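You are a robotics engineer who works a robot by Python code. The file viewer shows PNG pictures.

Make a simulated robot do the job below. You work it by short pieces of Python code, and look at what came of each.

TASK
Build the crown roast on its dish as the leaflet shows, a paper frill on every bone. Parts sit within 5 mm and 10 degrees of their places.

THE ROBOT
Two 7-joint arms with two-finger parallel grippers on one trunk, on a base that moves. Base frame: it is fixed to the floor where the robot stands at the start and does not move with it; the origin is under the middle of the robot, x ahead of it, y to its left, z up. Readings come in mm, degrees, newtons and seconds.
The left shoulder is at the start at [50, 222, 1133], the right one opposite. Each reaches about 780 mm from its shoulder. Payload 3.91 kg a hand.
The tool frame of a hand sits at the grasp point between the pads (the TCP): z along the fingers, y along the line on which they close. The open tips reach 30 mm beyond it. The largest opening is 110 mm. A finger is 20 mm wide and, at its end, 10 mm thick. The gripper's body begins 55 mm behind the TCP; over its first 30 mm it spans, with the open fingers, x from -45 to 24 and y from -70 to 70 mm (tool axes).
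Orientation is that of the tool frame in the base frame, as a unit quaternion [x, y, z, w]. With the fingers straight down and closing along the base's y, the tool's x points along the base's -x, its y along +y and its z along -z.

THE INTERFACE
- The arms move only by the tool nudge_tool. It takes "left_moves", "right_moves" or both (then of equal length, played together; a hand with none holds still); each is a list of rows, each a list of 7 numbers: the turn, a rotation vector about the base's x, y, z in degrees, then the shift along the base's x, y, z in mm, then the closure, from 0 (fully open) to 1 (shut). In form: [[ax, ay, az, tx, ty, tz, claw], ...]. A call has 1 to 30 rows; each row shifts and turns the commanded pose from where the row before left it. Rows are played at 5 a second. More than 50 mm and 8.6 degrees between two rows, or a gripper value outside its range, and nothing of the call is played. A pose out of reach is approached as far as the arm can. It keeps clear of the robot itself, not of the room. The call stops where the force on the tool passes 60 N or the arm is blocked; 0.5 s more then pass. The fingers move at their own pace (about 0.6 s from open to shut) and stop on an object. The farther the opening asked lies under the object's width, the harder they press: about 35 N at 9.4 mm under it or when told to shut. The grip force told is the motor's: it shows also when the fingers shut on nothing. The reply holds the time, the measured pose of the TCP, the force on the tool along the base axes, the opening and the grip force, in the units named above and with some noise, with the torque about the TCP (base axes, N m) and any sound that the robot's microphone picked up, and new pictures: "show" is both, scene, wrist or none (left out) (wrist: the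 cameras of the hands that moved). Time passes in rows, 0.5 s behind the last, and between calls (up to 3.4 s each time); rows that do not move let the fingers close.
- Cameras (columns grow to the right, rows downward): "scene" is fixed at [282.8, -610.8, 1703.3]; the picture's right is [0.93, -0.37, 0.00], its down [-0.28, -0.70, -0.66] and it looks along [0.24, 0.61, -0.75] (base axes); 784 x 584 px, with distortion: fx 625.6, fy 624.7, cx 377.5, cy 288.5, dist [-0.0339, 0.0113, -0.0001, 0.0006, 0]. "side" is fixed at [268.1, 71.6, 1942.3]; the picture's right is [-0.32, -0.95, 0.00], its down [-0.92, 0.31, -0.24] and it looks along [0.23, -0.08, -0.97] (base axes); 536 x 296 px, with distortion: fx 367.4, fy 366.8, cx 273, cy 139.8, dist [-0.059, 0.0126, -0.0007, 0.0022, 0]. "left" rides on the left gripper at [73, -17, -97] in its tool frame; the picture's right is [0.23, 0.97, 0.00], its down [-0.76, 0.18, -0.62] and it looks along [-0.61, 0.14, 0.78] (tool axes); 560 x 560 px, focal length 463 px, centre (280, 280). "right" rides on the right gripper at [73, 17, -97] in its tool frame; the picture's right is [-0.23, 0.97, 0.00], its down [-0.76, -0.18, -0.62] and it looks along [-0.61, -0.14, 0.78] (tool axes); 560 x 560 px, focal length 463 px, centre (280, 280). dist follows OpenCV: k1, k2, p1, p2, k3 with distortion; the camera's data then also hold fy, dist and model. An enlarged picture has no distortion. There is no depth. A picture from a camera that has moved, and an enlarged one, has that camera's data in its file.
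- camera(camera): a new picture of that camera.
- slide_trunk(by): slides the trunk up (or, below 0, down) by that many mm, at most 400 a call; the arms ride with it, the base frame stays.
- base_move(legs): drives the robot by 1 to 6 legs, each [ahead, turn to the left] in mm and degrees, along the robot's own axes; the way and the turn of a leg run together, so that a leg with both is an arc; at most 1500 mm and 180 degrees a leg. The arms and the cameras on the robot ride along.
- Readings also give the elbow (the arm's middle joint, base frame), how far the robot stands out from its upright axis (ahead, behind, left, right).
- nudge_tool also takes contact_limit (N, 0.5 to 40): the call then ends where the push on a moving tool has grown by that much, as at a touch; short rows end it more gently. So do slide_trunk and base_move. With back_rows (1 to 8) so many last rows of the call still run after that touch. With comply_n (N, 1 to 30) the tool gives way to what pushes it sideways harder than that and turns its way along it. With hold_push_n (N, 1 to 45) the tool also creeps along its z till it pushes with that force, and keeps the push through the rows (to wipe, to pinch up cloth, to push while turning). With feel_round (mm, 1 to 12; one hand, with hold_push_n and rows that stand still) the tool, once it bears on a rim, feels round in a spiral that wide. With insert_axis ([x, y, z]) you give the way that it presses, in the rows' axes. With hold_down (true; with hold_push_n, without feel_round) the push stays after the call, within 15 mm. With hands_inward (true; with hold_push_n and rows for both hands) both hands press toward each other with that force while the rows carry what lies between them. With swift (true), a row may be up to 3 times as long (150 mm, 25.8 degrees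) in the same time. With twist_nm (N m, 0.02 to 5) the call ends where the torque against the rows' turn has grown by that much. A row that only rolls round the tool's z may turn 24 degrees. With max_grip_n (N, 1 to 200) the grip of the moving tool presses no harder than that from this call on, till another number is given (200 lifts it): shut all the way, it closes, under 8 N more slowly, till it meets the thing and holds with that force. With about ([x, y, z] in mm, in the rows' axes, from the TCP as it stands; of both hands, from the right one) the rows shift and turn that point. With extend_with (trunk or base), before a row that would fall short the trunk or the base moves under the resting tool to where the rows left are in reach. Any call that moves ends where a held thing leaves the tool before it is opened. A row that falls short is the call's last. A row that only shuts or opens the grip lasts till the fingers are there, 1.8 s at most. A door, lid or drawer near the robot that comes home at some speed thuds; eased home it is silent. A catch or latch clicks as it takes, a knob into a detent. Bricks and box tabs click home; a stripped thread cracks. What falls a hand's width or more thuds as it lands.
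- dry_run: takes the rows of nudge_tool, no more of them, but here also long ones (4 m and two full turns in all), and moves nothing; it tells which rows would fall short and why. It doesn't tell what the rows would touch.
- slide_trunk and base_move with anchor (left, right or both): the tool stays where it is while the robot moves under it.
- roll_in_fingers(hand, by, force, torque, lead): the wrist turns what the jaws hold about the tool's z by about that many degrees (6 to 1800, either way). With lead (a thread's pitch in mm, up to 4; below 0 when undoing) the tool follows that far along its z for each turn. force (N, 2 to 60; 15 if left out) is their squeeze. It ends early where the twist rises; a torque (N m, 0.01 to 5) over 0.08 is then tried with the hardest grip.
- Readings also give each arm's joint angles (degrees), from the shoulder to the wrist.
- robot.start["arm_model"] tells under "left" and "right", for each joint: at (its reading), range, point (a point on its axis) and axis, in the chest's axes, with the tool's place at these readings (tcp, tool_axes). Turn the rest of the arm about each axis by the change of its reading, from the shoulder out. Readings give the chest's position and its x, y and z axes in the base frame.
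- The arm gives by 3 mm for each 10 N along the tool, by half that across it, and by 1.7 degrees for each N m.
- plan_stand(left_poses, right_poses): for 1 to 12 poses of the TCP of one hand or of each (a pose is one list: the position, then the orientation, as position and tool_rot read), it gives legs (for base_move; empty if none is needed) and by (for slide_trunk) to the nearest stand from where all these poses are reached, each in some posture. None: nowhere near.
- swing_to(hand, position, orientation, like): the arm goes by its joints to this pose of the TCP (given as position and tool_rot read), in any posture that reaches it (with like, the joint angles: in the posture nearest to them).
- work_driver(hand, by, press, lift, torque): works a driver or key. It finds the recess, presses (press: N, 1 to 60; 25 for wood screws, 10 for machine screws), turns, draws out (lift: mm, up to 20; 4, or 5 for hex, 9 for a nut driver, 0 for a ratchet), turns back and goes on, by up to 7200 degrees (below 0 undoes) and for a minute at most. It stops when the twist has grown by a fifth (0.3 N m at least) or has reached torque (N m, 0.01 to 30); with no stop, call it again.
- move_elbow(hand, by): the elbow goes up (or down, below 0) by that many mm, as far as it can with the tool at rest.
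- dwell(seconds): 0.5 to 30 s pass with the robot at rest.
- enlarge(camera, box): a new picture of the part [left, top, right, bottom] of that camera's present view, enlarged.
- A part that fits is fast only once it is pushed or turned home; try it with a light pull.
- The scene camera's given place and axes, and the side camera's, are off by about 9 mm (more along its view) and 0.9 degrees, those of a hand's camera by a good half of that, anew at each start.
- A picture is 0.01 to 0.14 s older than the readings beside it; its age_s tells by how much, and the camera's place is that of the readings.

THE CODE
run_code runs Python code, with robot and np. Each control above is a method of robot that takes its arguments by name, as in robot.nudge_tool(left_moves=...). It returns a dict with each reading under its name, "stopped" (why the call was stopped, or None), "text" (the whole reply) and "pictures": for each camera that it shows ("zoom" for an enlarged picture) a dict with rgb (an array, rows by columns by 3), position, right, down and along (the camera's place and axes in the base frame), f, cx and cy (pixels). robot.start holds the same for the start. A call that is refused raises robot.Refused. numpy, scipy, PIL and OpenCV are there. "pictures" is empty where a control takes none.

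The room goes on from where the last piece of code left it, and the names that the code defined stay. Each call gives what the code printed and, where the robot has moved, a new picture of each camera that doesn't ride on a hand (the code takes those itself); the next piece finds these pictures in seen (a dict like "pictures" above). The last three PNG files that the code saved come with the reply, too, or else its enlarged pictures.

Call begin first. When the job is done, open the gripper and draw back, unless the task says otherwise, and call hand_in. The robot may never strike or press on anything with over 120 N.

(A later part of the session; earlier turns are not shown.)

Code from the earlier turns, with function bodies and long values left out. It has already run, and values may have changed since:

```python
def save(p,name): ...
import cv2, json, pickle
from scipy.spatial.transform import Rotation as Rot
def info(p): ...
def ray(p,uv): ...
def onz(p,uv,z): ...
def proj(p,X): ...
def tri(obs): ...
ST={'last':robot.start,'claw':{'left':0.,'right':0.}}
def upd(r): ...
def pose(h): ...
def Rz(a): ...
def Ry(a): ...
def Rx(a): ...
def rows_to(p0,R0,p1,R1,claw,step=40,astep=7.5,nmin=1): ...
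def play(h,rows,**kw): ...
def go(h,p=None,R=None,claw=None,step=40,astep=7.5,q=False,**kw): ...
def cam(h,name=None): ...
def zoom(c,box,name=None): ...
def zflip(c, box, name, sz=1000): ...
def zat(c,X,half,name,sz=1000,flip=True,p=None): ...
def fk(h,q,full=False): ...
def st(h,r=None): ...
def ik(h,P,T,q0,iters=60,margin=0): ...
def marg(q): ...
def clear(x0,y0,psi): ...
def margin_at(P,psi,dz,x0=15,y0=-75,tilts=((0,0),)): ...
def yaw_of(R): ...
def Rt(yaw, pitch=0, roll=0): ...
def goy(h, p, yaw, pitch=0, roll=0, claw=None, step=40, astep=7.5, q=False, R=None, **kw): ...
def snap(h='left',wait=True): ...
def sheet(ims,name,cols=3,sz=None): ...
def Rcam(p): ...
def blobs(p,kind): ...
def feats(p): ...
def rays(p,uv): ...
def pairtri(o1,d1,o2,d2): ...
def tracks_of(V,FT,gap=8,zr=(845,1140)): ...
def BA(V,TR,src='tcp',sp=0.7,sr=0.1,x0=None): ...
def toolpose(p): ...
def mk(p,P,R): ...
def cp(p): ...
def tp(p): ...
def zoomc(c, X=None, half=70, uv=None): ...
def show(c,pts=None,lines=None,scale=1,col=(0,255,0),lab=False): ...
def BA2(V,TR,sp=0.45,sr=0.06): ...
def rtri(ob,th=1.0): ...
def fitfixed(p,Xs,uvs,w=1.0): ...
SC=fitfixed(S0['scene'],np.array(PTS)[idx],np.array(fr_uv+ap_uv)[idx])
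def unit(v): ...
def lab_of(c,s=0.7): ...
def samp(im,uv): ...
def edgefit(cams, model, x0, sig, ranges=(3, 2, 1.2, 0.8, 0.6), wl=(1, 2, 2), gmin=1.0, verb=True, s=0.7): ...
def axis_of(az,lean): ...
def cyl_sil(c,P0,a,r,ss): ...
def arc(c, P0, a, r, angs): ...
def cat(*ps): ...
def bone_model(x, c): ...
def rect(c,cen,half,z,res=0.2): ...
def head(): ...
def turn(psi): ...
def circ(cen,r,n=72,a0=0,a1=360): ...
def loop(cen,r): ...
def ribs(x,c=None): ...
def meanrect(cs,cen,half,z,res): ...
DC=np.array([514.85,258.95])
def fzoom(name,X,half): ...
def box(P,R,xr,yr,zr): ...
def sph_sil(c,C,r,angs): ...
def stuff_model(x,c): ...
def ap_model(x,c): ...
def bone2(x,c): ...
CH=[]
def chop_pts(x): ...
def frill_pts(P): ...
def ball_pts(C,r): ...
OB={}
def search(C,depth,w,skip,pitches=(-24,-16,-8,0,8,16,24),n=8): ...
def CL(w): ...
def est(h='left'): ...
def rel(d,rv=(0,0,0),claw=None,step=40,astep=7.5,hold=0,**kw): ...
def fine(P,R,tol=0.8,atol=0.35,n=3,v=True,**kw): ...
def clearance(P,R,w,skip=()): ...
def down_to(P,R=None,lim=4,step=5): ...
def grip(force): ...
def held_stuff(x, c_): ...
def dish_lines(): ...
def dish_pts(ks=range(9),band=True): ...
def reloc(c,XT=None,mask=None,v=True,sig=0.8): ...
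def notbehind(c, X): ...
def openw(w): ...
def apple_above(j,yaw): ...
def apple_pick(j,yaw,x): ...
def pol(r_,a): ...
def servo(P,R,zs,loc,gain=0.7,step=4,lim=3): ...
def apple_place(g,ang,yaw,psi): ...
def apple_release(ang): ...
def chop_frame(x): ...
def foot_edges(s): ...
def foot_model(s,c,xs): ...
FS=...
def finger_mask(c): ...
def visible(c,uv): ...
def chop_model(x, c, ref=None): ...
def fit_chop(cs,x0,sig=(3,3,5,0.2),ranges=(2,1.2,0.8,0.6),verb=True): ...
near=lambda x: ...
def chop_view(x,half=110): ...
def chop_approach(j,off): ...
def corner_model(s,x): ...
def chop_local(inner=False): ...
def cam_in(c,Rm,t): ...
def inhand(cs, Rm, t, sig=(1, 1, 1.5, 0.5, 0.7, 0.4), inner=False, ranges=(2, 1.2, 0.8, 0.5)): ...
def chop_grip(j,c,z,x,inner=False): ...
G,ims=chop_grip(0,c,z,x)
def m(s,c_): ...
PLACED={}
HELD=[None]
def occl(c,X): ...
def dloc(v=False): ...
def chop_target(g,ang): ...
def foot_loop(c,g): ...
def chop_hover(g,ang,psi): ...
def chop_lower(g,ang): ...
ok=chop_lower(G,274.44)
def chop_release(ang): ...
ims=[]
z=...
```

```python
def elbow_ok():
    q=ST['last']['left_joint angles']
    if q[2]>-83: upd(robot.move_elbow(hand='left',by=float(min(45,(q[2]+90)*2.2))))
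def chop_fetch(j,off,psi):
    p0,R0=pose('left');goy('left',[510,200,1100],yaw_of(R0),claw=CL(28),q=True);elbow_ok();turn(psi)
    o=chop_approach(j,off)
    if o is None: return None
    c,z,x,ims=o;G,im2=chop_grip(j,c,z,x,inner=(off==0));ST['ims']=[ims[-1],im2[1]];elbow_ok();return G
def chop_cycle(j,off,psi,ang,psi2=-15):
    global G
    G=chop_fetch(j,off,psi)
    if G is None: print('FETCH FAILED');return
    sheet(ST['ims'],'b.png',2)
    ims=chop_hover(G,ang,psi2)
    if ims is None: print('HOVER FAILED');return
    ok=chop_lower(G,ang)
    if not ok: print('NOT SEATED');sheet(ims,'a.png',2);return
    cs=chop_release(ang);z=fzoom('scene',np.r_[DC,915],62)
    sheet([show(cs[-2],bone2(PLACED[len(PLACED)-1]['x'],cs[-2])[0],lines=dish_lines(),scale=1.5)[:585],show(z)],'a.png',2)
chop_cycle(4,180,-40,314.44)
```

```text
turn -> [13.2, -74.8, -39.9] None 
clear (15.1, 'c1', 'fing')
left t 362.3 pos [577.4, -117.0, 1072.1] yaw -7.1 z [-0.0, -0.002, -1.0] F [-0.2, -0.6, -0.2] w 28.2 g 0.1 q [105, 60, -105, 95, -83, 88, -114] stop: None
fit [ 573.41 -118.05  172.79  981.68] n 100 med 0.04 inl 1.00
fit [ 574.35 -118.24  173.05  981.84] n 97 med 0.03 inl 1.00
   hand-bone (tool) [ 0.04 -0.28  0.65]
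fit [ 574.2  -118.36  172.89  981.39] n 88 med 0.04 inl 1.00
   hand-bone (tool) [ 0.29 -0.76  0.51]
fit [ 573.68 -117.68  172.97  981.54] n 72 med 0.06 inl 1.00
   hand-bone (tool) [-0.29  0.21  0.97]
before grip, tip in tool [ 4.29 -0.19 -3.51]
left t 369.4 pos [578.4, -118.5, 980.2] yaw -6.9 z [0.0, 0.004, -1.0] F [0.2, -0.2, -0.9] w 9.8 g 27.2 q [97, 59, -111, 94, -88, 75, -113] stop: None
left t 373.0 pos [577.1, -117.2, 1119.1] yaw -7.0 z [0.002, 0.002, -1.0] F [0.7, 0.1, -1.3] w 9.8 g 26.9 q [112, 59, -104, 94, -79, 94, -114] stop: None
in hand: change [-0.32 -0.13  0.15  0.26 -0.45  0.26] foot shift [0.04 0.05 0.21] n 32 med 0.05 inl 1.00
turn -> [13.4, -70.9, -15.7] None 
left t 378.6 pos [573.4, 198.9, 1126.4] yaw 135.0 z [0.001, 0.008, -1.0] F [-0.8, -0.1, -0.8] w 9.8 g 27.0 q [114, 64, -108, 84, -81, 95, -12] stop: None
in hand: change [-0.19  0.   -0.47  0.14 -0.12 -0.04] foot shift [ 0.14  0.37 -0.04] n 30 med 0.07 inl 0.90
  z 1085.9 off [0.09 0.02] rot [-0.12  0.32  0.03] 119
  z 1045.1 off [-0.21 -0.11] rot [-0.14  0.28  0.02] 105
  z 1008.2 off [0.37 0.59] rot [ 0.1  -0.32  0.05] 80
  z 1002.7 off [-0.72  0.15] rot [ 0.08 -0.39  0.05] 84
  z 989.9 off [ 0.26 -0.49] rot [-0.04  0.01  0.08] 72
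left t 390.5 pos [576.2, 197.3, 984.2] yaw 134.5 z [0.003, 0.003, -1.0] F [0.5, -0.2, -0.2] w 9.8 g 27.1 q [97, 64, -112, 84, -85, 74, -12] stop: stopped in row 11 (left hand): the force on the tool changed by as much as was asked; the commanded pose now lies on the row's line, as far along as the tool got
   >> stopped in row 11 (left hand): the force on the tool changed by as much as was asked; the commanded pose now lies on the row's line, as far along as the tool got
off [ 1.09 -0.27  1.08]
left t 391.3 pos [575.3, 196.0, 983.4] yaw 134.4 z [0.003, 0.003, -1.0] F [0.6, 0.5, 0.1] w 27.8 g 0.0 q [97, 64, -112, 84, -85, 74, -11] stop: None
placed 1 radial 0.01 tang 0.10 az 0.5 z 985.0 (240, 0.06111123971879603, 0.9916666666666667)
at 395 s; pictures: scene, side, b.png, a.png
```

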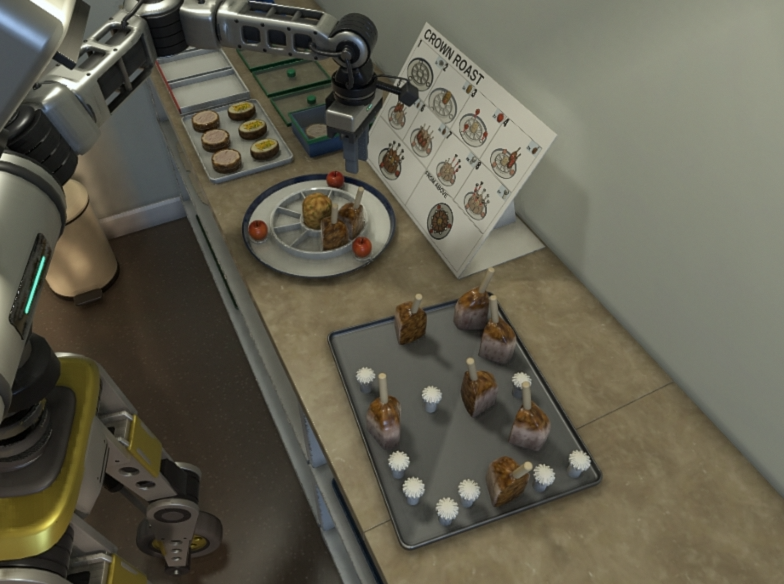

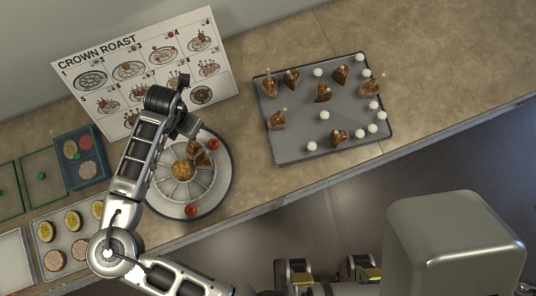

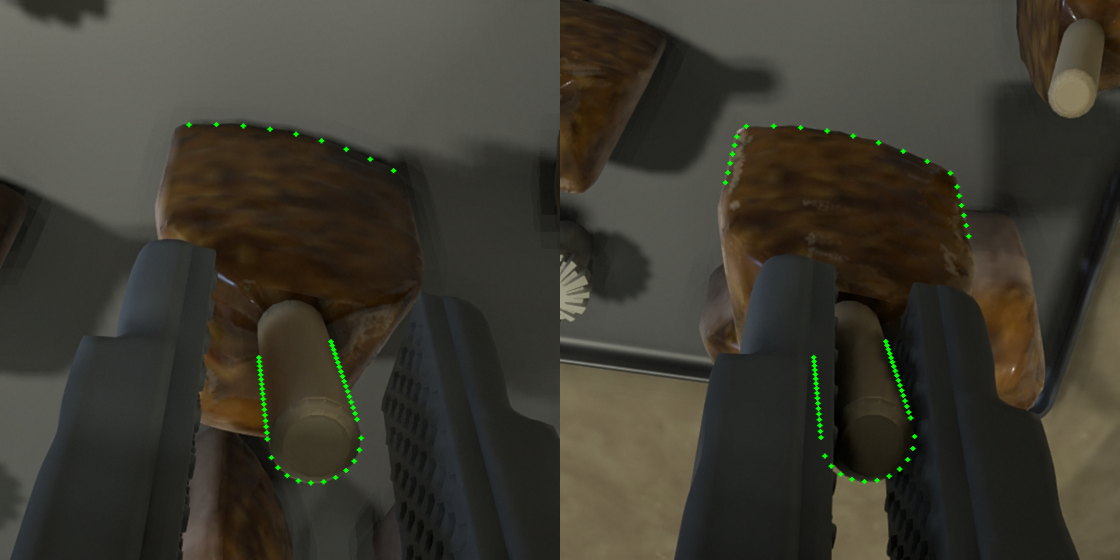

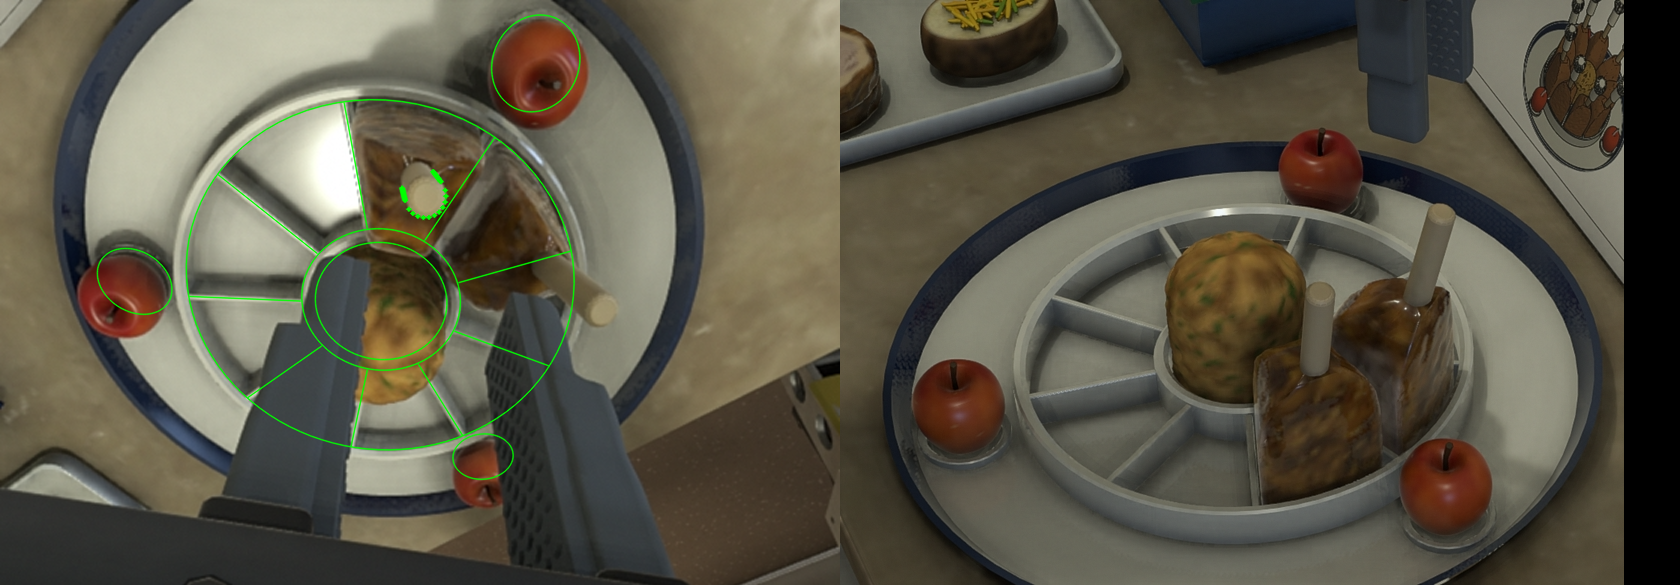

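```python
chop_cycle(5,180,-45,354.44,-20)
```

```text
turn -> [14.7, -78.1, -45.0] None 
clear (45.0, 'c7', 'fing')
left t 401.3 pos [589.5, -199.0, 1069.5] yaw -7.3 z [-0.002, 0.004, -1.0] F [-0.1, 0.6, -0.3] w 27.8 g 0.1 q [101, 54, -102, 86, -83, 87, -111] stop: None
fit [ 586.36 -199.47  173.08  981.49] n 93 med 0.03 inl 0.95
fit [ 586.98 -200.17  172.54  981.57] n 96 med 0.03 inl 1.00
   hand-bone (tool) [-0.29 -0.   -0.61]
fit [ 587.32 -199.66  172.2   981.43] n 97 med 0.04 inl 1.00
   hand-bone (tool) [-0.18 -0.16 -0.77]
fit [ 587.43 -199.67  172.34  981.24] n 84 med 0.06 inl 0.98
   hand-bone (tool) [-0.12 -0.51  0.87]
before grip, tip in tool [ 4.12  0.49 -3.1 ]
left t 408.2 pos [591.5, -200.5, 978.2] yaw -7.1 z [-0.002, -0.006, -1.0] F [-0.6, -0.1, -0.1] w 10.2 g 26.4 q [91, 53, -104, 84, -88, 76, -111] stop: None
left t 411.8 pos [592.0, -200.6, 1118.2] yaw -7.1 z [-0.004, -0.006, -1.0] F [0.0, -0.1, -1.3] w 10.2 g 26.3 q [106, 53, -100, 84, -80, 94, -112] stop: None
in hand: change [ 0.18 -0.01 -0.06  0.11 -0.5  -0.06] foot shift [ 0.09 -0.79 -0.06] n 38 med 0.06 inl 0.97
turn -> [13.8, -73.6, -19.6] None 
left t 418.4 pos [601.9, 251.5, 1124.7] yaw 175.3 z [0.006, 0.002, -1.0] F [-0.5, -0.1, -1.0] w 10.2 g 26.4 q [113, 71, -105, 75, -85, 98, 18] stop: None
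in hand: change [-0.05 -0.01 -0.73  0.08  0.23 -0.17] foot shift [ 0.06  0.57 -0.17] n 35 med 0.11 inl 0.91
  z 1084.8 off [0.06 0.26] rot [0.14 0.32 0.49] 159
  z 1046.1 off [-1.48 -0.13] rot [ 0.03 -0.09  0.22] 119
  z 1008.3 off [ 0.63 -0.05] rot [-0.01 -0.11  0.23] 99
  z 1002.3 off [ 0.07 -0.16] rot [-0.05 -0.13  0.15] 83
  z 989.4 off [-0.64  0.28] rot [-0.01 -0.05 -0.29] 86
left t 430.6 pos [599.1, 250.5, 983.0] yaw 173.9 z [0.004, 0.004, -1.0] F [1.5, -0.1, -0.1] w 10.2 g 25.6 q [94, 72, -108, 76, -85, 76, 17] stop: stopped in row 10 (left hand): the force on the tool changed by as much as was asked; the commanded pose now lies on the row's line, as far along as the tool got
   >> stopped in row 10 (left hand): the force on the tool changed by as much as was asked; the commanded pose now lies on the row's line, as far along as the tool got
off [-0.52 -0.17 -0.09]
left t 431.4 pos [599.1, 250.4, 983.0] yaw 173.9 z [0.004, 0.004, -1.0] F [0.5, 0.4, 0.3] w 27.8 g 0.0 q [94, 72, -108, 76, -85, 76, 17] stop: None
placed 2 radial -0.54 tang -0.15 az -1.2 z 984.7 (208, 0.08457642873689017, 0.9855769230769231)
at 436 s; pictures: scene, side, b.png, a.png
```

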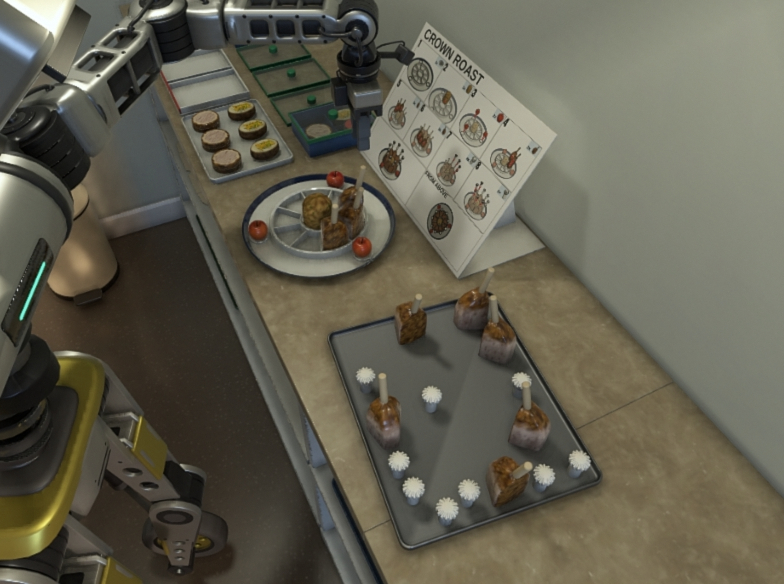

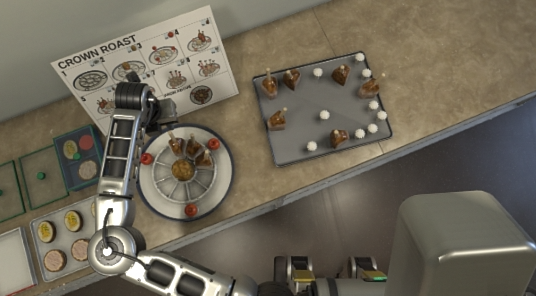

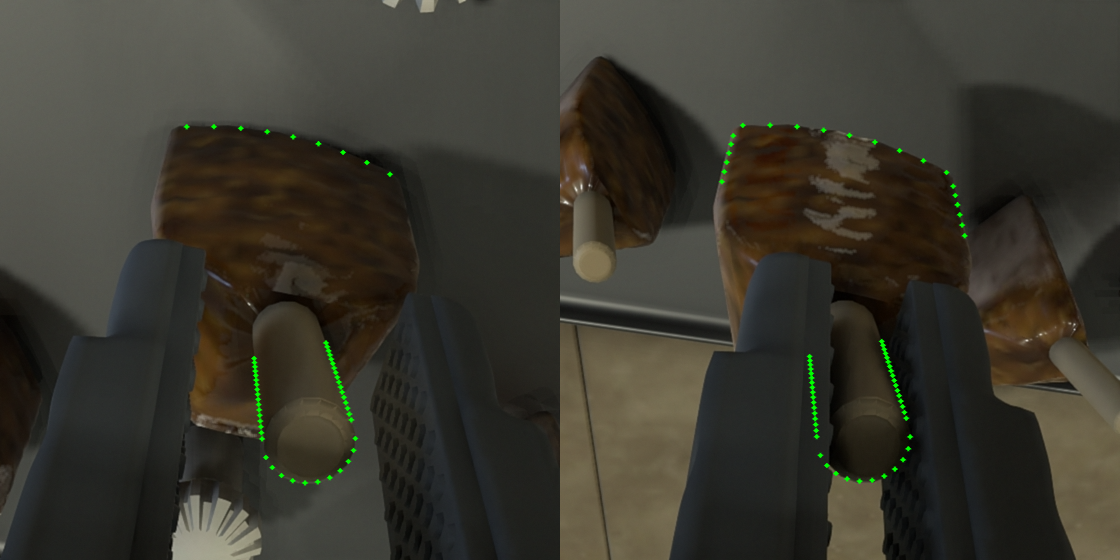

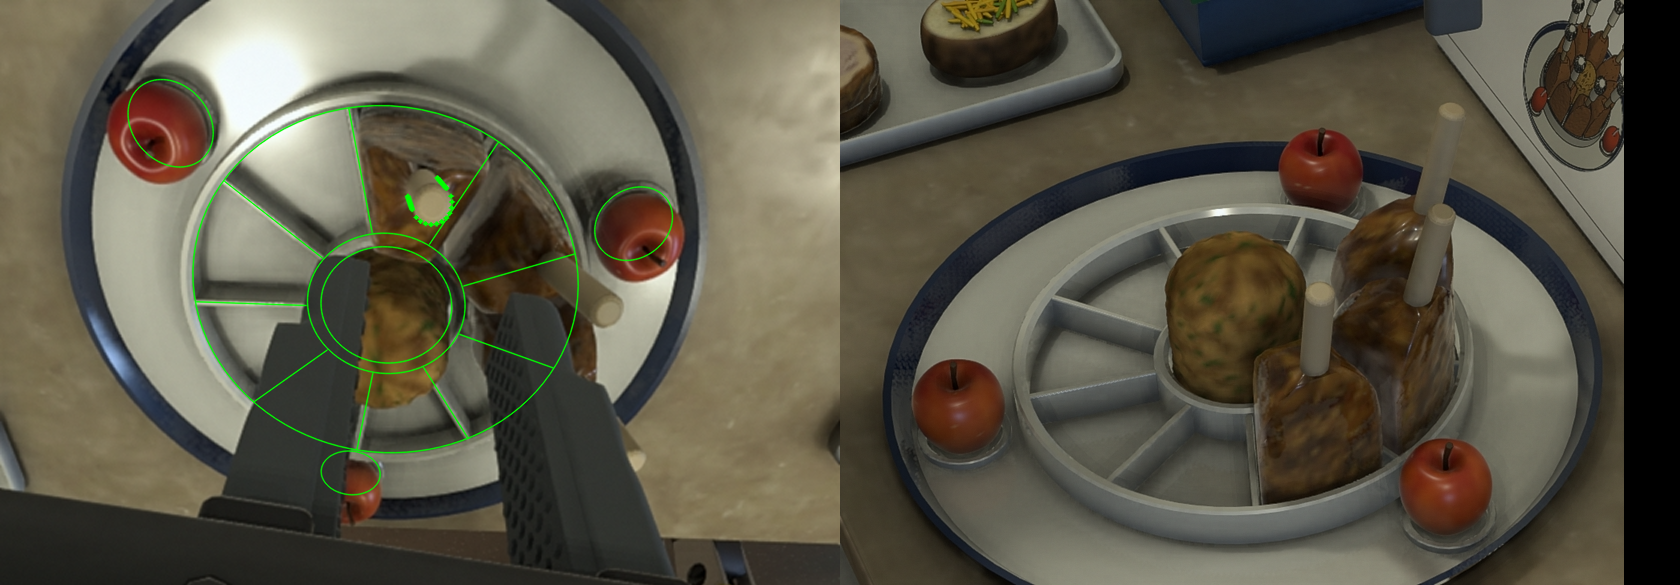

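```python
chop_cycle(1,180,-35,34.44,-22)
```

```text
turn -> [13.2, -71.5, -34.8] None 
clear (62.2, 'c2', 'fing')
left t 440.2 pos [569.4, -62.7, 1071.5] yaw 96.6 z [-0.0, 0.003, -1.0] F [0.1, 0.7, -0.1] w 27.8 g 0.1 q [100, 63, -98, 99, -86, 90, -13] stop: None
fit [570.26 -66.68 -83.48 981.71] n 104 med 0.03 inl 1.00
fit [570.21 -67.38 -83.4  981.77] n 101 med 0.02 inl 1.00
   hand-bone (tool) [-0.49  0.18  0.29]
fit [570.29 -66.66 -83.35 981.41] n 89 med 0.04 inl 0.98
   hand-bone (tool) [ 0.24 -0.32 -0.43]
fit [569.75 -66.87 -83.31 980.89] n 87 med 0.06 inl 0.98
   hand-bone (tool) [-0.68 -0.72  0.64]
fit [570.41 -66.55 -83.39 980.35] n 92 med 0.06 inl 0.96
before grip, tip in tool [ 4.45 -0.58 -3.06]
left t 447.8 pos [569.4, -63.0, 977.4] yaw 96.9 z [0.002, -0.004, -1.0] F [0.2, 0.2, -0.1] w 9.7 g 27.1 q [88, 62, -102, 97, -92, 77, -13] stop: None
left t 451.4 pos [569.7, -62.1, 1118.3] yaw 96.8 z [0.002, -0.004, -1.0] F [0.5, -0.7, -1.9] w 9.7 g 26.6 q [103, 62, -94, 97, -83, 96, -13] stop: None
in hand: change [ 0.27  0.09 -0.09 -0.18 -0.22 -0.6 ] foot shift [-0.02 -0.64 -0.57] n 34 med 0.05 inl 0.97
turn -> [14.3, -76.5, -22.4] None 
left t 456.2 pos [586.1, 308.3, 1126.8] yaw -145.3 z [0.005, -0.003, -1.0] F [0.3, -0.2, -1.1] w 9.7 g 27.1 q [103, 82, -90, 75, -92, 102, 50] stop: None
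in hand: change [-0.3  -0.03 -0.37 -0.    0.16  0.03] foot shift [-0.05  0.81  0.02] n 32 med 0.06 inl 0.94
  z 1083.8 off [-0.17 -0.28] rot [-0.32 -0.18  0.3 ] 152
  z 1046.8 off [0.18 0.51] rot [ 0.08 -0.04  0.03] 122
  z 1008.8 off [ 0.5  -0.28] rot [ 0.14 -0.04  0.08] 106
  z 1002.0 off [ 0.54 -0.23] rot [ 0.09 -0.02  0.07] 102
  z 989.1 off [-1.42 -0.08] rot [ 0.06 -0.07  0.06] 82
left t 468.1 pos [587.9, 308.3, 981.2] yaw -145.8 z [0.003, 0.005, -1.0] F [0.0, 0.2, 0.6] w 9.7 g 26.2 q [84, 82, -97, 75, -88, 78, 49] stop: stopped in row 10 (left hand): the force on the tool changed by as much as was asked; the commanded pose now lies on the row's line, as far along as the tool got
   >> stopped in row 10 (left hand): the force on the tool changed by as much as was asked; the commanded pose now lies on the row's line, as far along as the tool got
off [ 0.14  0.25 -0.31]
left t 468.9 pos [588.0, 308.4, 981.1] yaw -146.0 z [-0.001, 0.004, -1.0] F [0.1, 0.9, -0.7] w 27.9 g 0.1 q [84, 82, -97, 75, -88, 78, 49] stop: None
placed 3 radial 0.36 tang 0.32 az -0.4 z 984.6 (224, 0.08271254465523042, 0.9642857142857143)
at 473 s; pictures: scene, side, b.png, a.png
```

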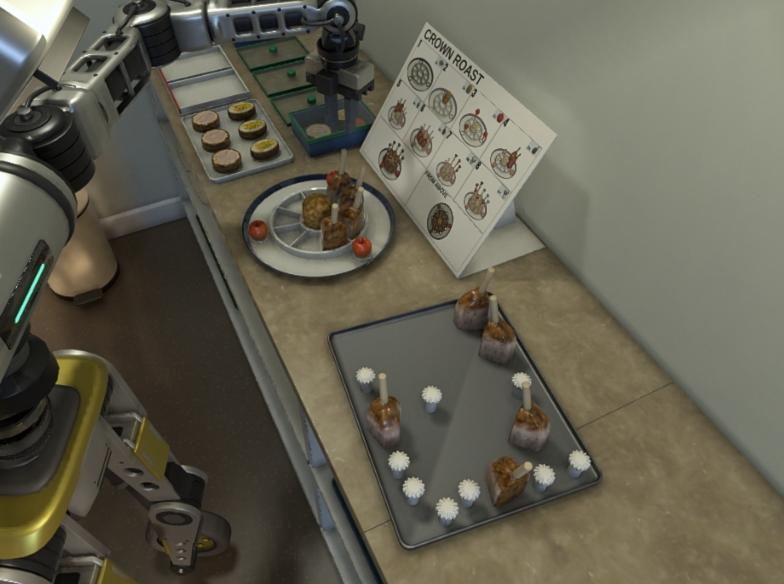

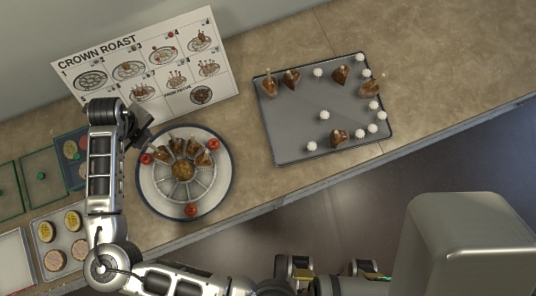

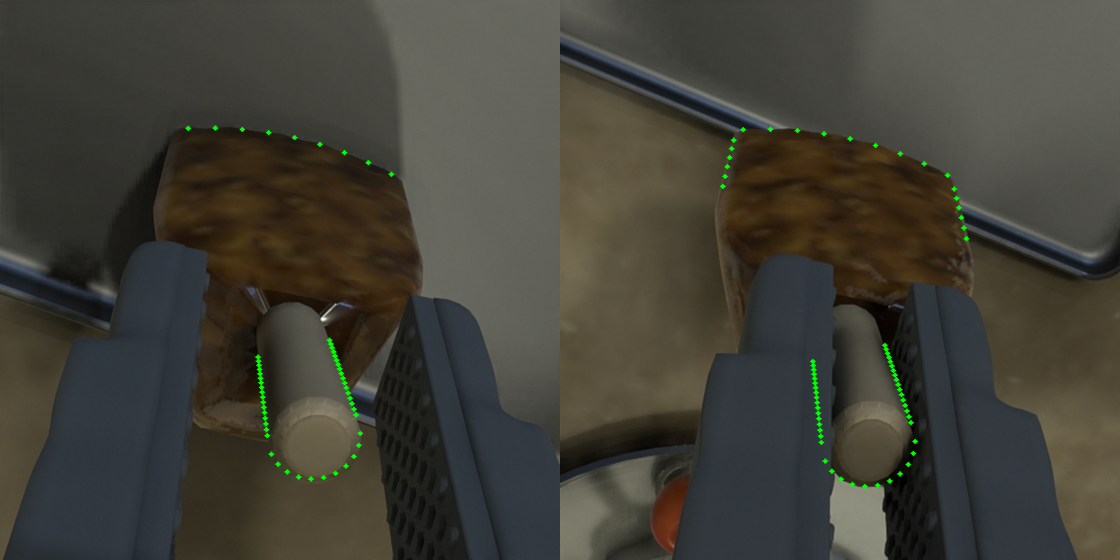

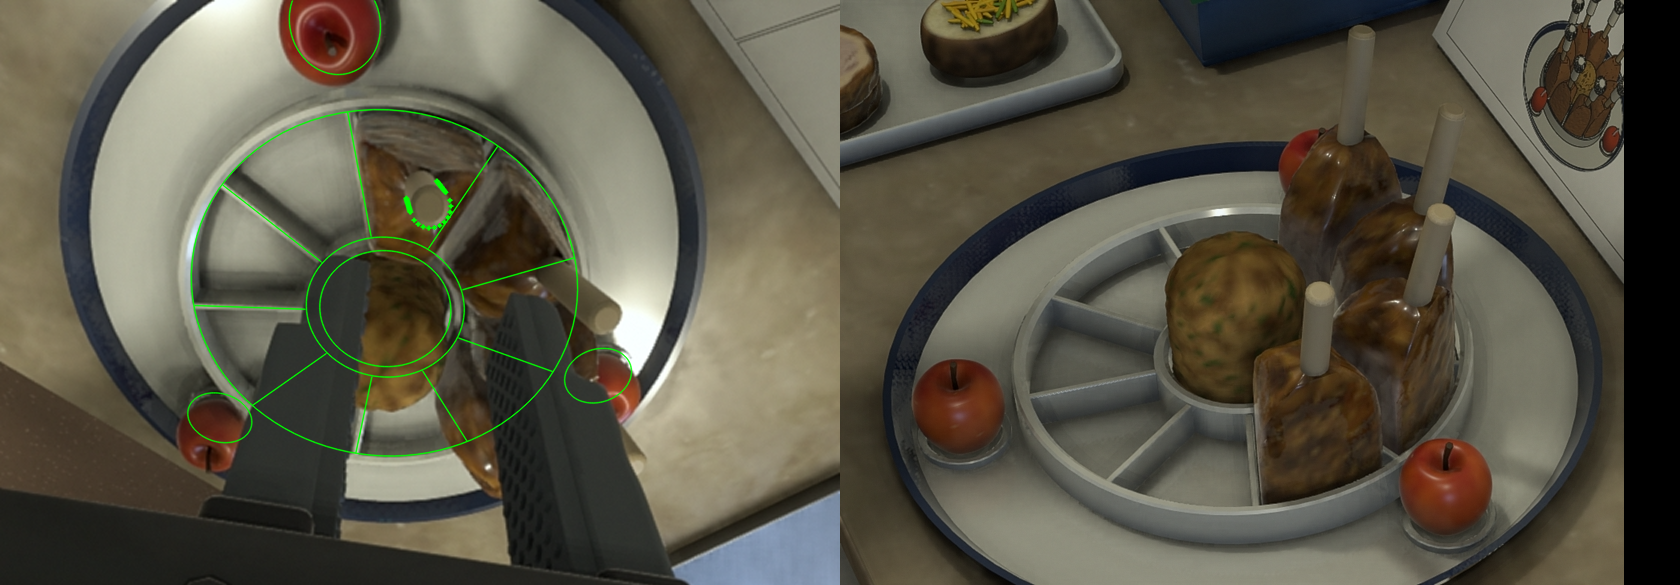

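```python
_turn=turn
def turn(psi):
    p0,R0=pose('left');b=np.array(head()[:2]);d=p0[:2]-b;r_=np.linalg.norm(d)
    if r_>620 and abs(psi-head()[2])>3 and p0[2]>1050: goy('left',np.r_[b+d*600/r_,p0[2]],None,R=R0,step=25,q=True)
    _turn(psi)
chop_cycle(2,180,-45,74.44,-18)
```

```text
turn -> [11.8, -74.9, -44.9] None 
clear (18.2, 'c3', 'fing')
left t 477.2 pos [693.2, -59.9, 1070.0] yaw -179.4 z [-0.002, -0.0, -1.0] F [0.3, 0.4, 0.6] w 27.9 g 0.1 q [89, 68, -84, 72, -92, 94, 49] stop: None
fit [697.19 -58.74   0.18 981.61] n 84 med 0.03 inl 0.96
fit [697.07 -59.07  -0.3  981.74] n 83 med 0.03 inl 0.99
   hand-bone (tool) [0.54 0.42 0.74]
fit [698.12 -59.4    0.01 981.42] n 85 med 0.05 inl 1.00
   hand-bone (tool) [-0.03 -0.07 -1.67]
fit [697.01 -59.12   0.3  981.16] n 90 med 0.07 inl 0.99
   hand-bone (tool) [-0.1   0.01  1.95]
before grip, tip in tool [ 4.1   0.01 -4.1 ]
left t 484.4 pos [695.2, -58.8, 978.1] yaw -179.1 z [-0.004, -0.0, -1.0] F [-0.1, -0.6, -0.9] w 9.9 g 27.0 q [78, 66, -86, 69, -92, 82, 49] stop: None
left t 488.1 pos [696.3, -59.3, 1119.5] yaw -179.1 z [-0.004, 0.002, -1.0] F [-0.7, 0.3, -0.6] w 9.9 g 26.0 q [96, 66, -85, 69, -92, 102, 48] stop: None
in hand: change [ 0.14  0.2  -0.46 -0.39 -0.23 -0.67] foot shift [-0.05 -0.29 -0.6 ] n 30 med 0.09 inl 1.00
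turn -> [13.9, -72.3, -17.9] None 
left t 493.3 pos [537.1, 343.0, 1125.5] yaw -105.3 z [0.0, 0.0, -1.0] F [-0.7, 0.2, -0.6] w 9.9 g 26.4 q [94, 85, -80, 81, -92, 105, 88] stop: None
in hand: change [ 0.14 -0.01 -0.34 -0.04 -0.06  0.09] foot shift [-0.07 -0.16  0.09] n 26 med 0.09 inl 0.81
  z 1084.1 off [0.   0.55] rot [-0.03  0.13  0.24] 134
  z 1045.5 off [0.48 0.6 ] rot [-0.02  0.17  0.18] 126
  z 1008.5 off [0.14 0.04] rot [-0.11 -0.17  0.25] 85
  z 1001.1 off [-0.79  0.78] rot [-0.11 -0.25 -0.3 ] 83
  z 987.2 off [ 0.35 -0.28] rot [-0.12 -0.27 -0.29] 72
left t 504.9 pos [538.7, 342.9, 982.5] yaw -105.9 z [0.009, -0.006, -1.0] F [0.2, 0.4, 0.6] w 9.9 g 26.6 q [77, 86, -89, 82, -89, 78, 88] stop: stopped in row 10 (left hand): the force on the tool changed by as much as was asked; the commanded pose now lies on the row's line, as far along as the tool got
   >> stopped in row 10 (left hand): the force on the tool changed by as much as was asked; the commanded pose now lies on the row's line, as far along as the tool got
off [ 0.5  -0.13  0.68]
left t 505.6 pos [540.1, 341.8, 981.5] yaw -105.9 z [0.009, -0.006, -1.0] F [-0.5, 0.4, 0.3] w 28.1 g 0.2 q [77, 86, -89, 82, -89, 78, 88] stop: None
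placed 4 radial -0.37 tang -2.00 az -0.4 z 984.5 (214, 0.08063291227027125, 0.9579439252336449)
at 510 s; pictures: scene, side, b.png, a.png
```

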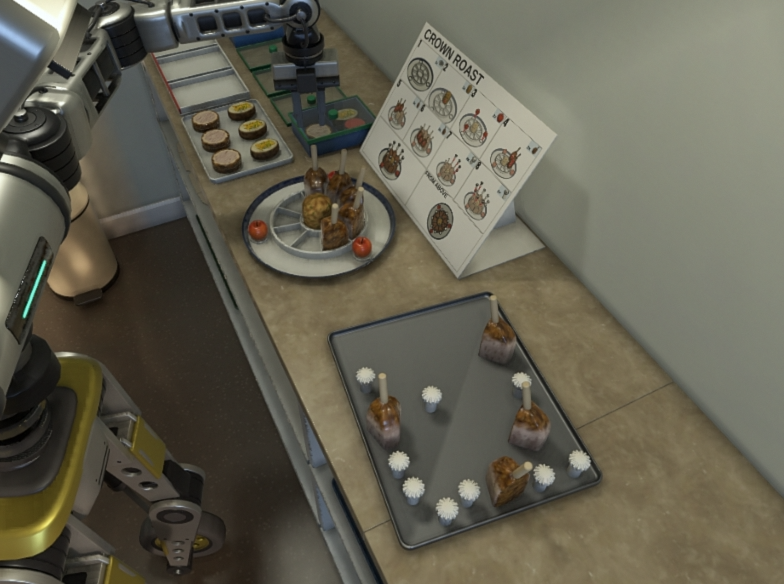

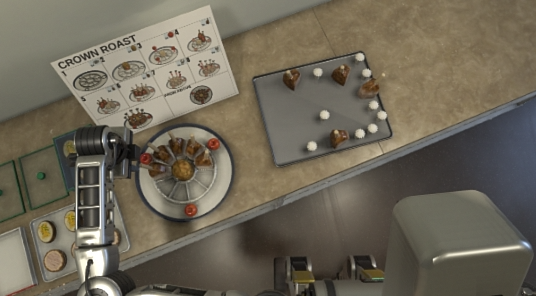

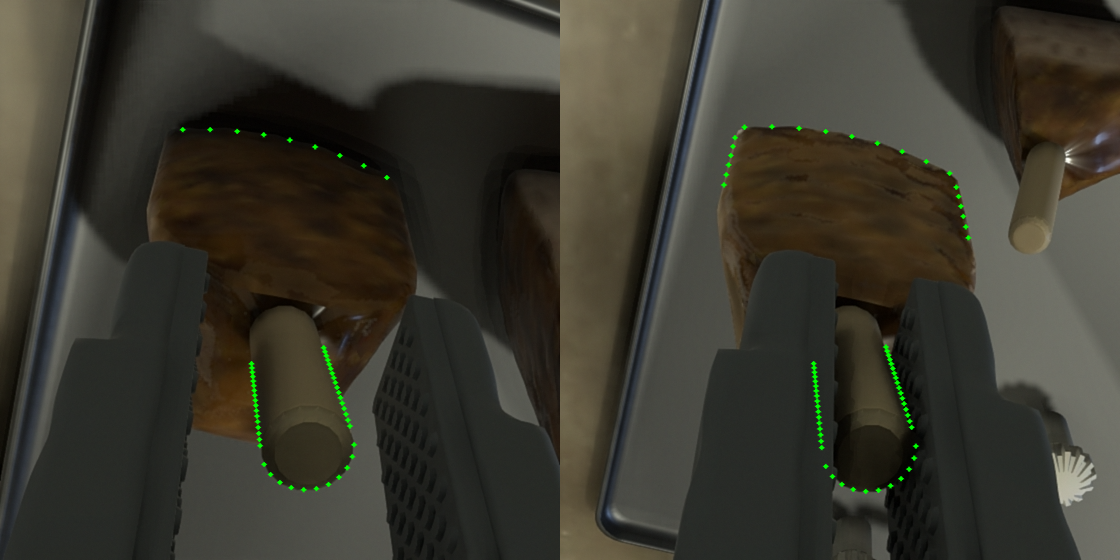

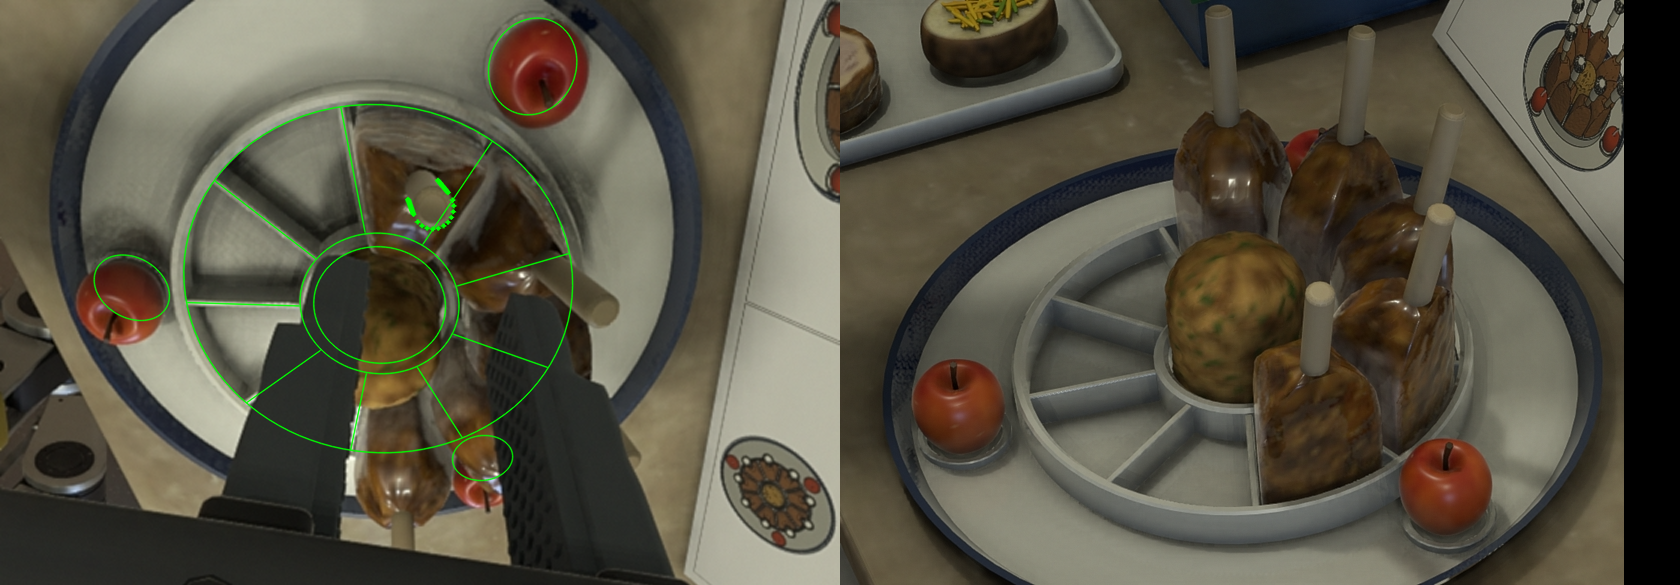

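```python
chop_cycle(8,180,-62,114.44,-10)
```

```text
turn -> [15.4, -75.2, -62.4] None 
clear (46.1, 'f6', 'fing')
left t 518.6 pos [579.0, -361.1, 1071.1] yaw 94.9 z [-0.006, 0.008, -1.0] F [0.3, -0.5, 0.0] w 28.1 g 0.2 q [103, 53, -108, 75, -80, 86, -2] stop: None
fit [ 579.92 -362.84  -84.67  981.28] n 104 med 0.03 inl 1.00
fit [ 579.81 -364.28  -84.97  981.28] n 104 med 0.03 inl 1.00
   hand-bone (tool) [-0.37 -1.08  1.1 ]
fit [ 579.14 -363.78  -84.42  980.94] n 95 med 0.04 inl 0.98
   hand-bone (tool) [-0.45  0.35  0.76]
fit [ 579.59 -363.22  -84.84  981.16] n 93 med 0.04 inl 0.99
   hand-bone (tool) [-0.2  0.1 -1. ]
before grip, tip in tool [ 4.21 -0.11 -1.15]
left t 525.6 pos [579.7, -360.9, 979.8] yaw 95.1 z [0.002, -0.004, -1.0] F [-0.6, 1.2, -0.4] w 10.0 g 27.1 q [93, 53, -109, 74, -84, 74, -2] stop: None
left t 529.2 pos [581.2, -360.1, 1120.5] yaw 95.1 z [0.002, -0.004, -1.0] F [-0.3, 1.5, -1.3] w 10.0 g 27.3 q [107, 54, -103, 74, -81, 94, -3] stop: None
in hand: change [ 0.27  0.05 -1.51 -0.28 -0.59 -0.62] foot shift [-0.19 -0.52 -0.6 ] n 38 med 0.07 inl 0.95
turn -> [16.0, -76.6, -9.9] None 
left t 537.3 pos [480.2, 339.4, 1124.7] yaw -67.4 z [0.004, 0.002, -1.0] F [0.5, -0.4, -0.8] w 10.0 g 26.7 q [110, 83, -98, 92, -87, 101, 132] stop: None
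in hand: change [ 0.19 -0.57 -0.23  0.26 -0.07  0.28] foot shift [-0.74 -0.31  0.07] n 26 med 0.06 inl 0.96
  z 1085.1 off [0.4  1.19] rot [-0.55 -0.12  0.2 ] 125
  z 1045.5 off [-0.38 -0.31] rot [0.08 0.12 0.17] 109
  z 1010.6 off [ 0.55 -1.06] rot [0.09 0.13 0.19] 98
  z 1004.2 off [0.25 0.52] rot [0.08 0.11 0.14] 111
  z 990.7 off [-1.05  0.79] rot [-0.09 -0.29 -0.24] 76
left t 549.3 pos [479.3, 338.9, 984.1] yaw -67.8 z [0.008, 0.012, -1.0] F [0.8, 0.0, 1.0] w 10.0 g 27.5 q [93, 83, -106, 93, -91, 77, 132] stop: stopped in row 11 (left hand): the force on the tool changed by as much as was asked; the commanded pose now lies on the row's line, as far along as the tool got
   >> stopped in row 11 (left hand): the force on the tool changed by as much as was asked; the commanded pose now lies on the row's line, as far along as the tool got
off [-0.03  0.47 -0.03]
left t 549.9 pos [479.3, 338.9, 984.0] yaw -67.8 z [0.008, 0.012, -1.0] F [0.8, 0.5, -0.8] w 27.8 g 0.1 q [93, 83, -106, 93, -91, 77, 132] stop: None
placed 5 radial 0.10 tang -1.89 az -0.8 z 985.1 (213, 0.10808207698258215, 0.9812206572769953)
at 554 s; pictures: scene, side, b.png, a.png
```

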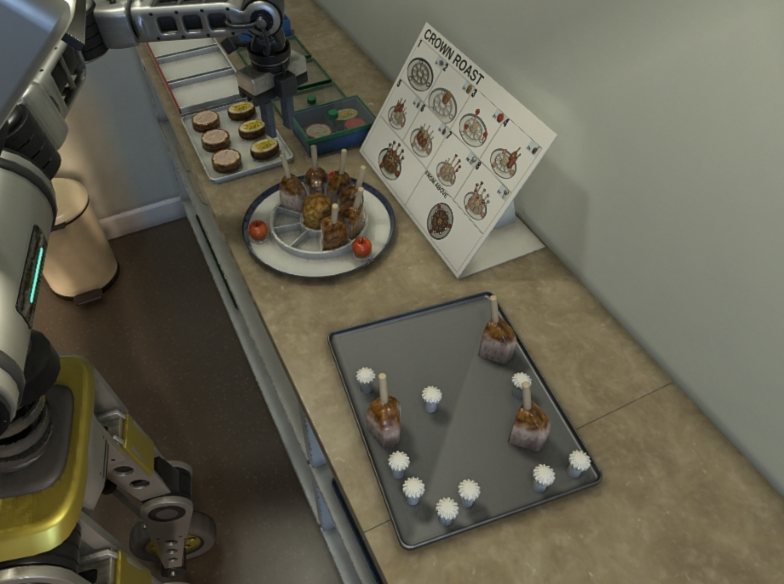

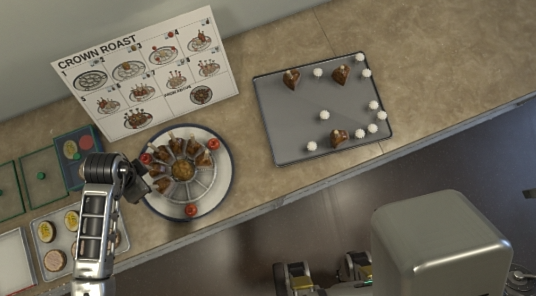

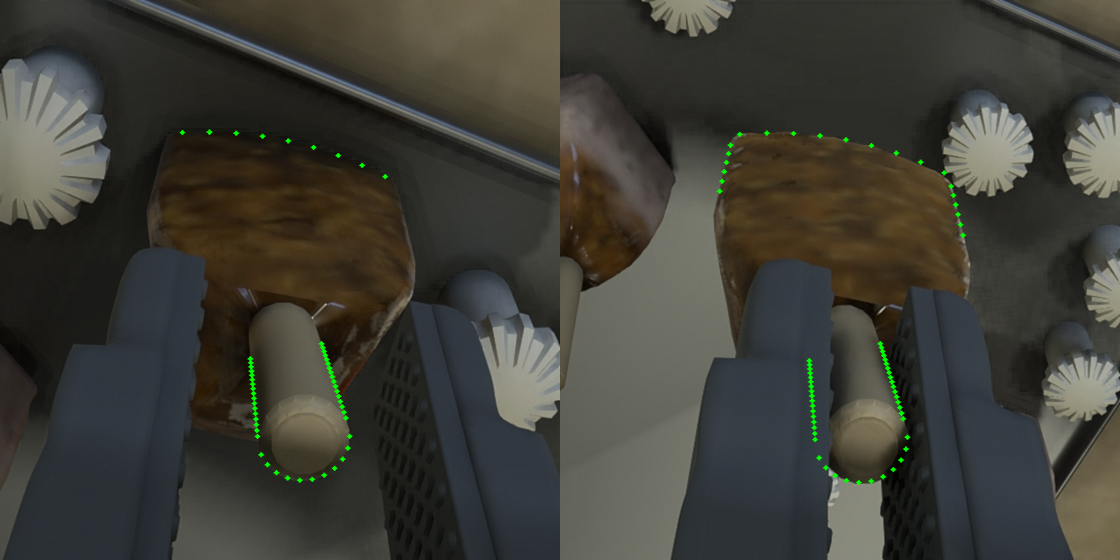

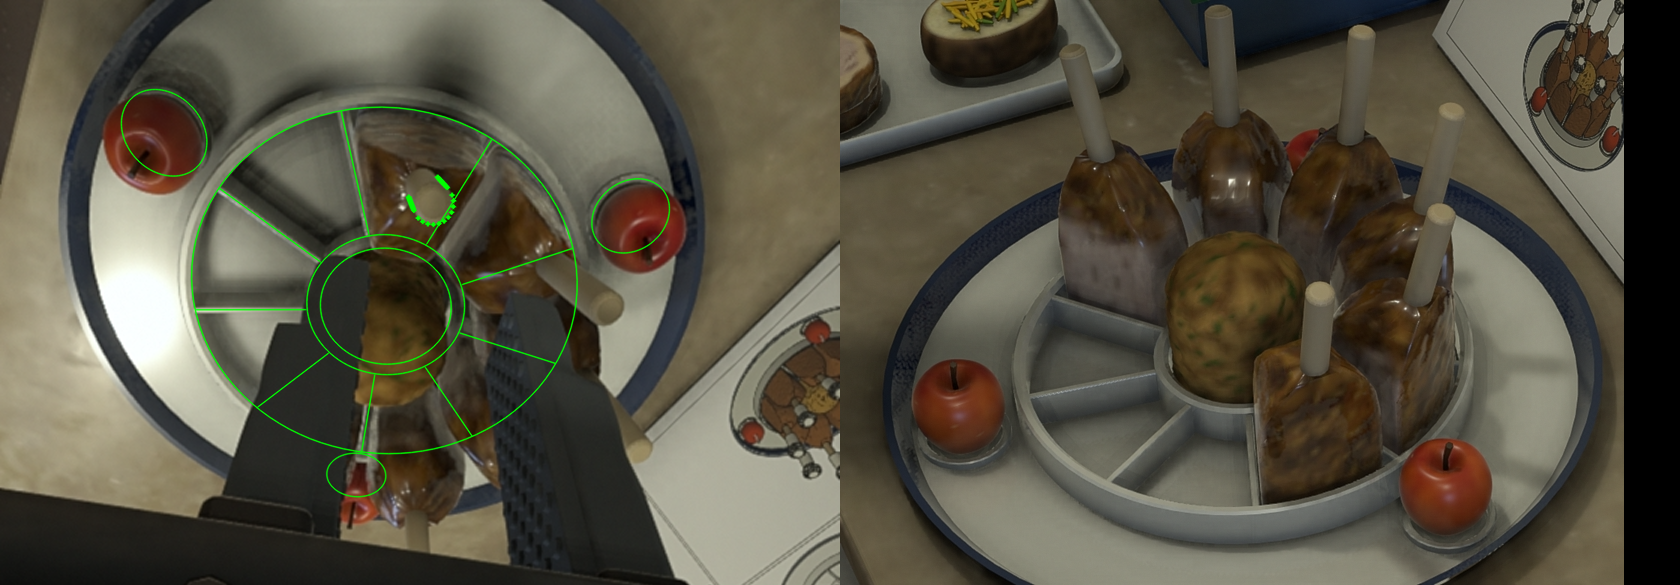

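```python
def servo(P,R,zs,loc,gain=0.7,step=4,lim=3,f=None):
    f=np.zeros(3) if f is None else f
    err=lambda c:(c['P']+c['R']@f-P-R.apply(f))[:2]
    c=loc()
    for z in zs:
        rv=0.4*np.degrees((R*Rot.from_matrix(c['R']).inv()).as_rotvec())
        d=np.r_[-gain*err(c)-np.cross(np.radians(rv),c['R']@f)[:2],z-c['P'][2]]
        r=rel(d,rv,step=step,contact_limit=lim)
        if r['stopped']: st('left');return None
        c=loc();print('  z %.1f'%c['P'][2],'off',err(c),'rot',np.degrees((Rot.from_matrix(c['R'])*R.inv()).as_rotvec()),ST['fit'][0])
    c['err']=err(c);return c
_inhand=inhand
def inhand(cs,Rm,t,sig=(1,1,0.8,0.5,0.7,0.4),inner=False,ranges=(2,1.2,0.8,0.5)):
    if inner: sig=(0.3,0.3,0.2,0.3,0.2,0.3)
    return _inhand(cs,Rm,t,sig,inner,ranges)
def footpt(g): return g['A']@np.array([-25,0,-116.])+g['b']
def chop_hover(g,ang,psi):
    HELD[0]=chop_pts(np.zeros(4))@g['A'].T+g['b'];turn(psi);P,R=chop_target(g,ang)
    goy('left',np.r_[P[:2],1125],None,R=R,step=30)
    c=servo(P,R,(1085,1045,P[2]+27),dloc,step=4.5,f=footpt(g))
    if c is None: return
    z=fzoom('scene',np.r_[pol(65,ang),915],42)
    return [show(c,lines=dish_lines()+[foot_loop(c,g)],scale=1.5)[:585],show(z,lines=dish_lines()+[foot_loop(c,g)])]
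def chop_lower(g,ang):
    P,R=chop_target(g,ang);c=servo(P,R,(P[2]+20,P[2]+7),dloc,step=2.5,f=footpt(g))
    if c is None: print('EARLY TOUCH');return False
    r=rel(np.r_[-0.6*c['err'],-12],step=1,contact_limit=3.5);st('left')
    c=dloc();print('off',c['P']+c['R']@footpt(g)-P-R.apply(footpt(g)))
    return bool(r['stopped']) and abs(c['P'][2]-P[2])<3
# refine the scene camera with the dish as well
def refine_scene():
    global SC
    zs=[fzoom('scene',np.r_[DC,900],70),fzoom('scene',[560,-280,900],120)];X1,T1=cat(dish_pts(range(3,7)))
    def cam_(x,z):
        R=Rcam(SC)@Rot.from_rotvec(np.radians(x[:3])).as_matrix();return R,SC['position']+x[3:]
    def m(x,z):
        X,T=cat((X1,T1),*[bone2(p['x'],z) for p in PLACED.values()]) if z is zs[0] else cat(*[bone2(CH[j],z) for j in (3,6,7) if 'c%d'%j in OB])
        R,C=cam_(x,z);M=Rcam(SC)@R.T;return (X-C)@M.T+SC['position'],T@M.T
    x=edgefit(zs,m,np.zeros(6),[0.3,0.3,0.3,4,4,4],ranges=(3,2,1.2,0.8,0.5));R,C=cam_(x,None)
    SC=dict(SC);SC.update(position=C,right=R[:,0],down=R[:,1],along=R[:,2])
refine_scene()
G=chop_fetch(6,0,-35);sheet(ST['ims'],'b.png',2)
ims=chop_hover(G,154.44,-8);sheet(ims,'a.png',2)
```

```text
fit [ 0.43  0.23 -0.38 -6.27 -1.3  -7.23] n 264 med 0.15 inl 0.78
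turn -> [14.7, -73.4, -35.6] None 
clear (60.7, 'f1', 'fing')
left t 562.3 pos [465.6, -180.4, 1072.1] yaw 84.2 z [0.003, 0.003, -1.0] F [-0.1, -0.5, 0.5] w 27.8 g 0.0 q [94, 45, -92, 107, -87, 90, 2] stop: None
fit [ 465.84 -175.9    84.13  980.77] n 78 med 0.04 inl 1.00
fit [ 464.99 -175.52   84.46  980.82] n 80 med 0.03 inl 1.00
   hand-bone (tool) [0.55 0.65 0.69]
fit [ 464.74 -175.42   84.52  980.71] n 77 med 0.03 inl 1.00
   hand-bone (tool) [-1.66  0.01  0.24]
fit [ 464.74 -175.28   84.56  980.85] n 56 med 0.03 inl 0.96
   hand-bone (tool) [ 0.57 -1.13  0.63]
fit [ 465.07 -174.65   84.5   980.66] n 63 med 0.04 inl 0.98
before grip, tip in tool [-4.23 -0.1  -2.34]
left t 569.7 pos [463.9, -179.3, 978.1] yaw 84.6 z [0.004, 0.004, -1.0] F [0.0, 0.3, 0.5] w 10.0 g 28.0 q [88, 44, -100, 106, -95, 79, 2] stop: None
left t 573.2 pos [465.0, -179.5, 1118.7] yaw 84.6 z [0.004, 0.004, -1.0] F [0.0, 0.8, -1.3] w 10.0 g 27.5 q [101, 45, -90, 105, -81, 95, 1] stop: None
in hand: change [ 0.  0. -0.  0.  0.  0.] foot shift [0. 0. 0.] n 0 med 9.00 inl 0.00
turn -> [16.6, -78.4, -8.0] None 
left t 577.4 pos [436.5, 296.3, 1124.5] yaw 154.5 z [-0.005, 0.003, -1.0] F [-0.3, 0.6, -2.0] w 10.0 g 27.3 q [100, 83, -87, 106, -85, 103, 5] stop: None
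  z 1085.4 off [-0.32 -1.21] rot [-0.12  0.26  0.03] 41
  z 1042.4 off [ 0.32 -0.61] rot [ 0.02 -0.03  0.06] 59
  z 1010.8 off [-1.4   1.77] rot [ 0.06 -0.01  0.08] 67
at 584 s; pictures: scene, side, b.png, a.png
```

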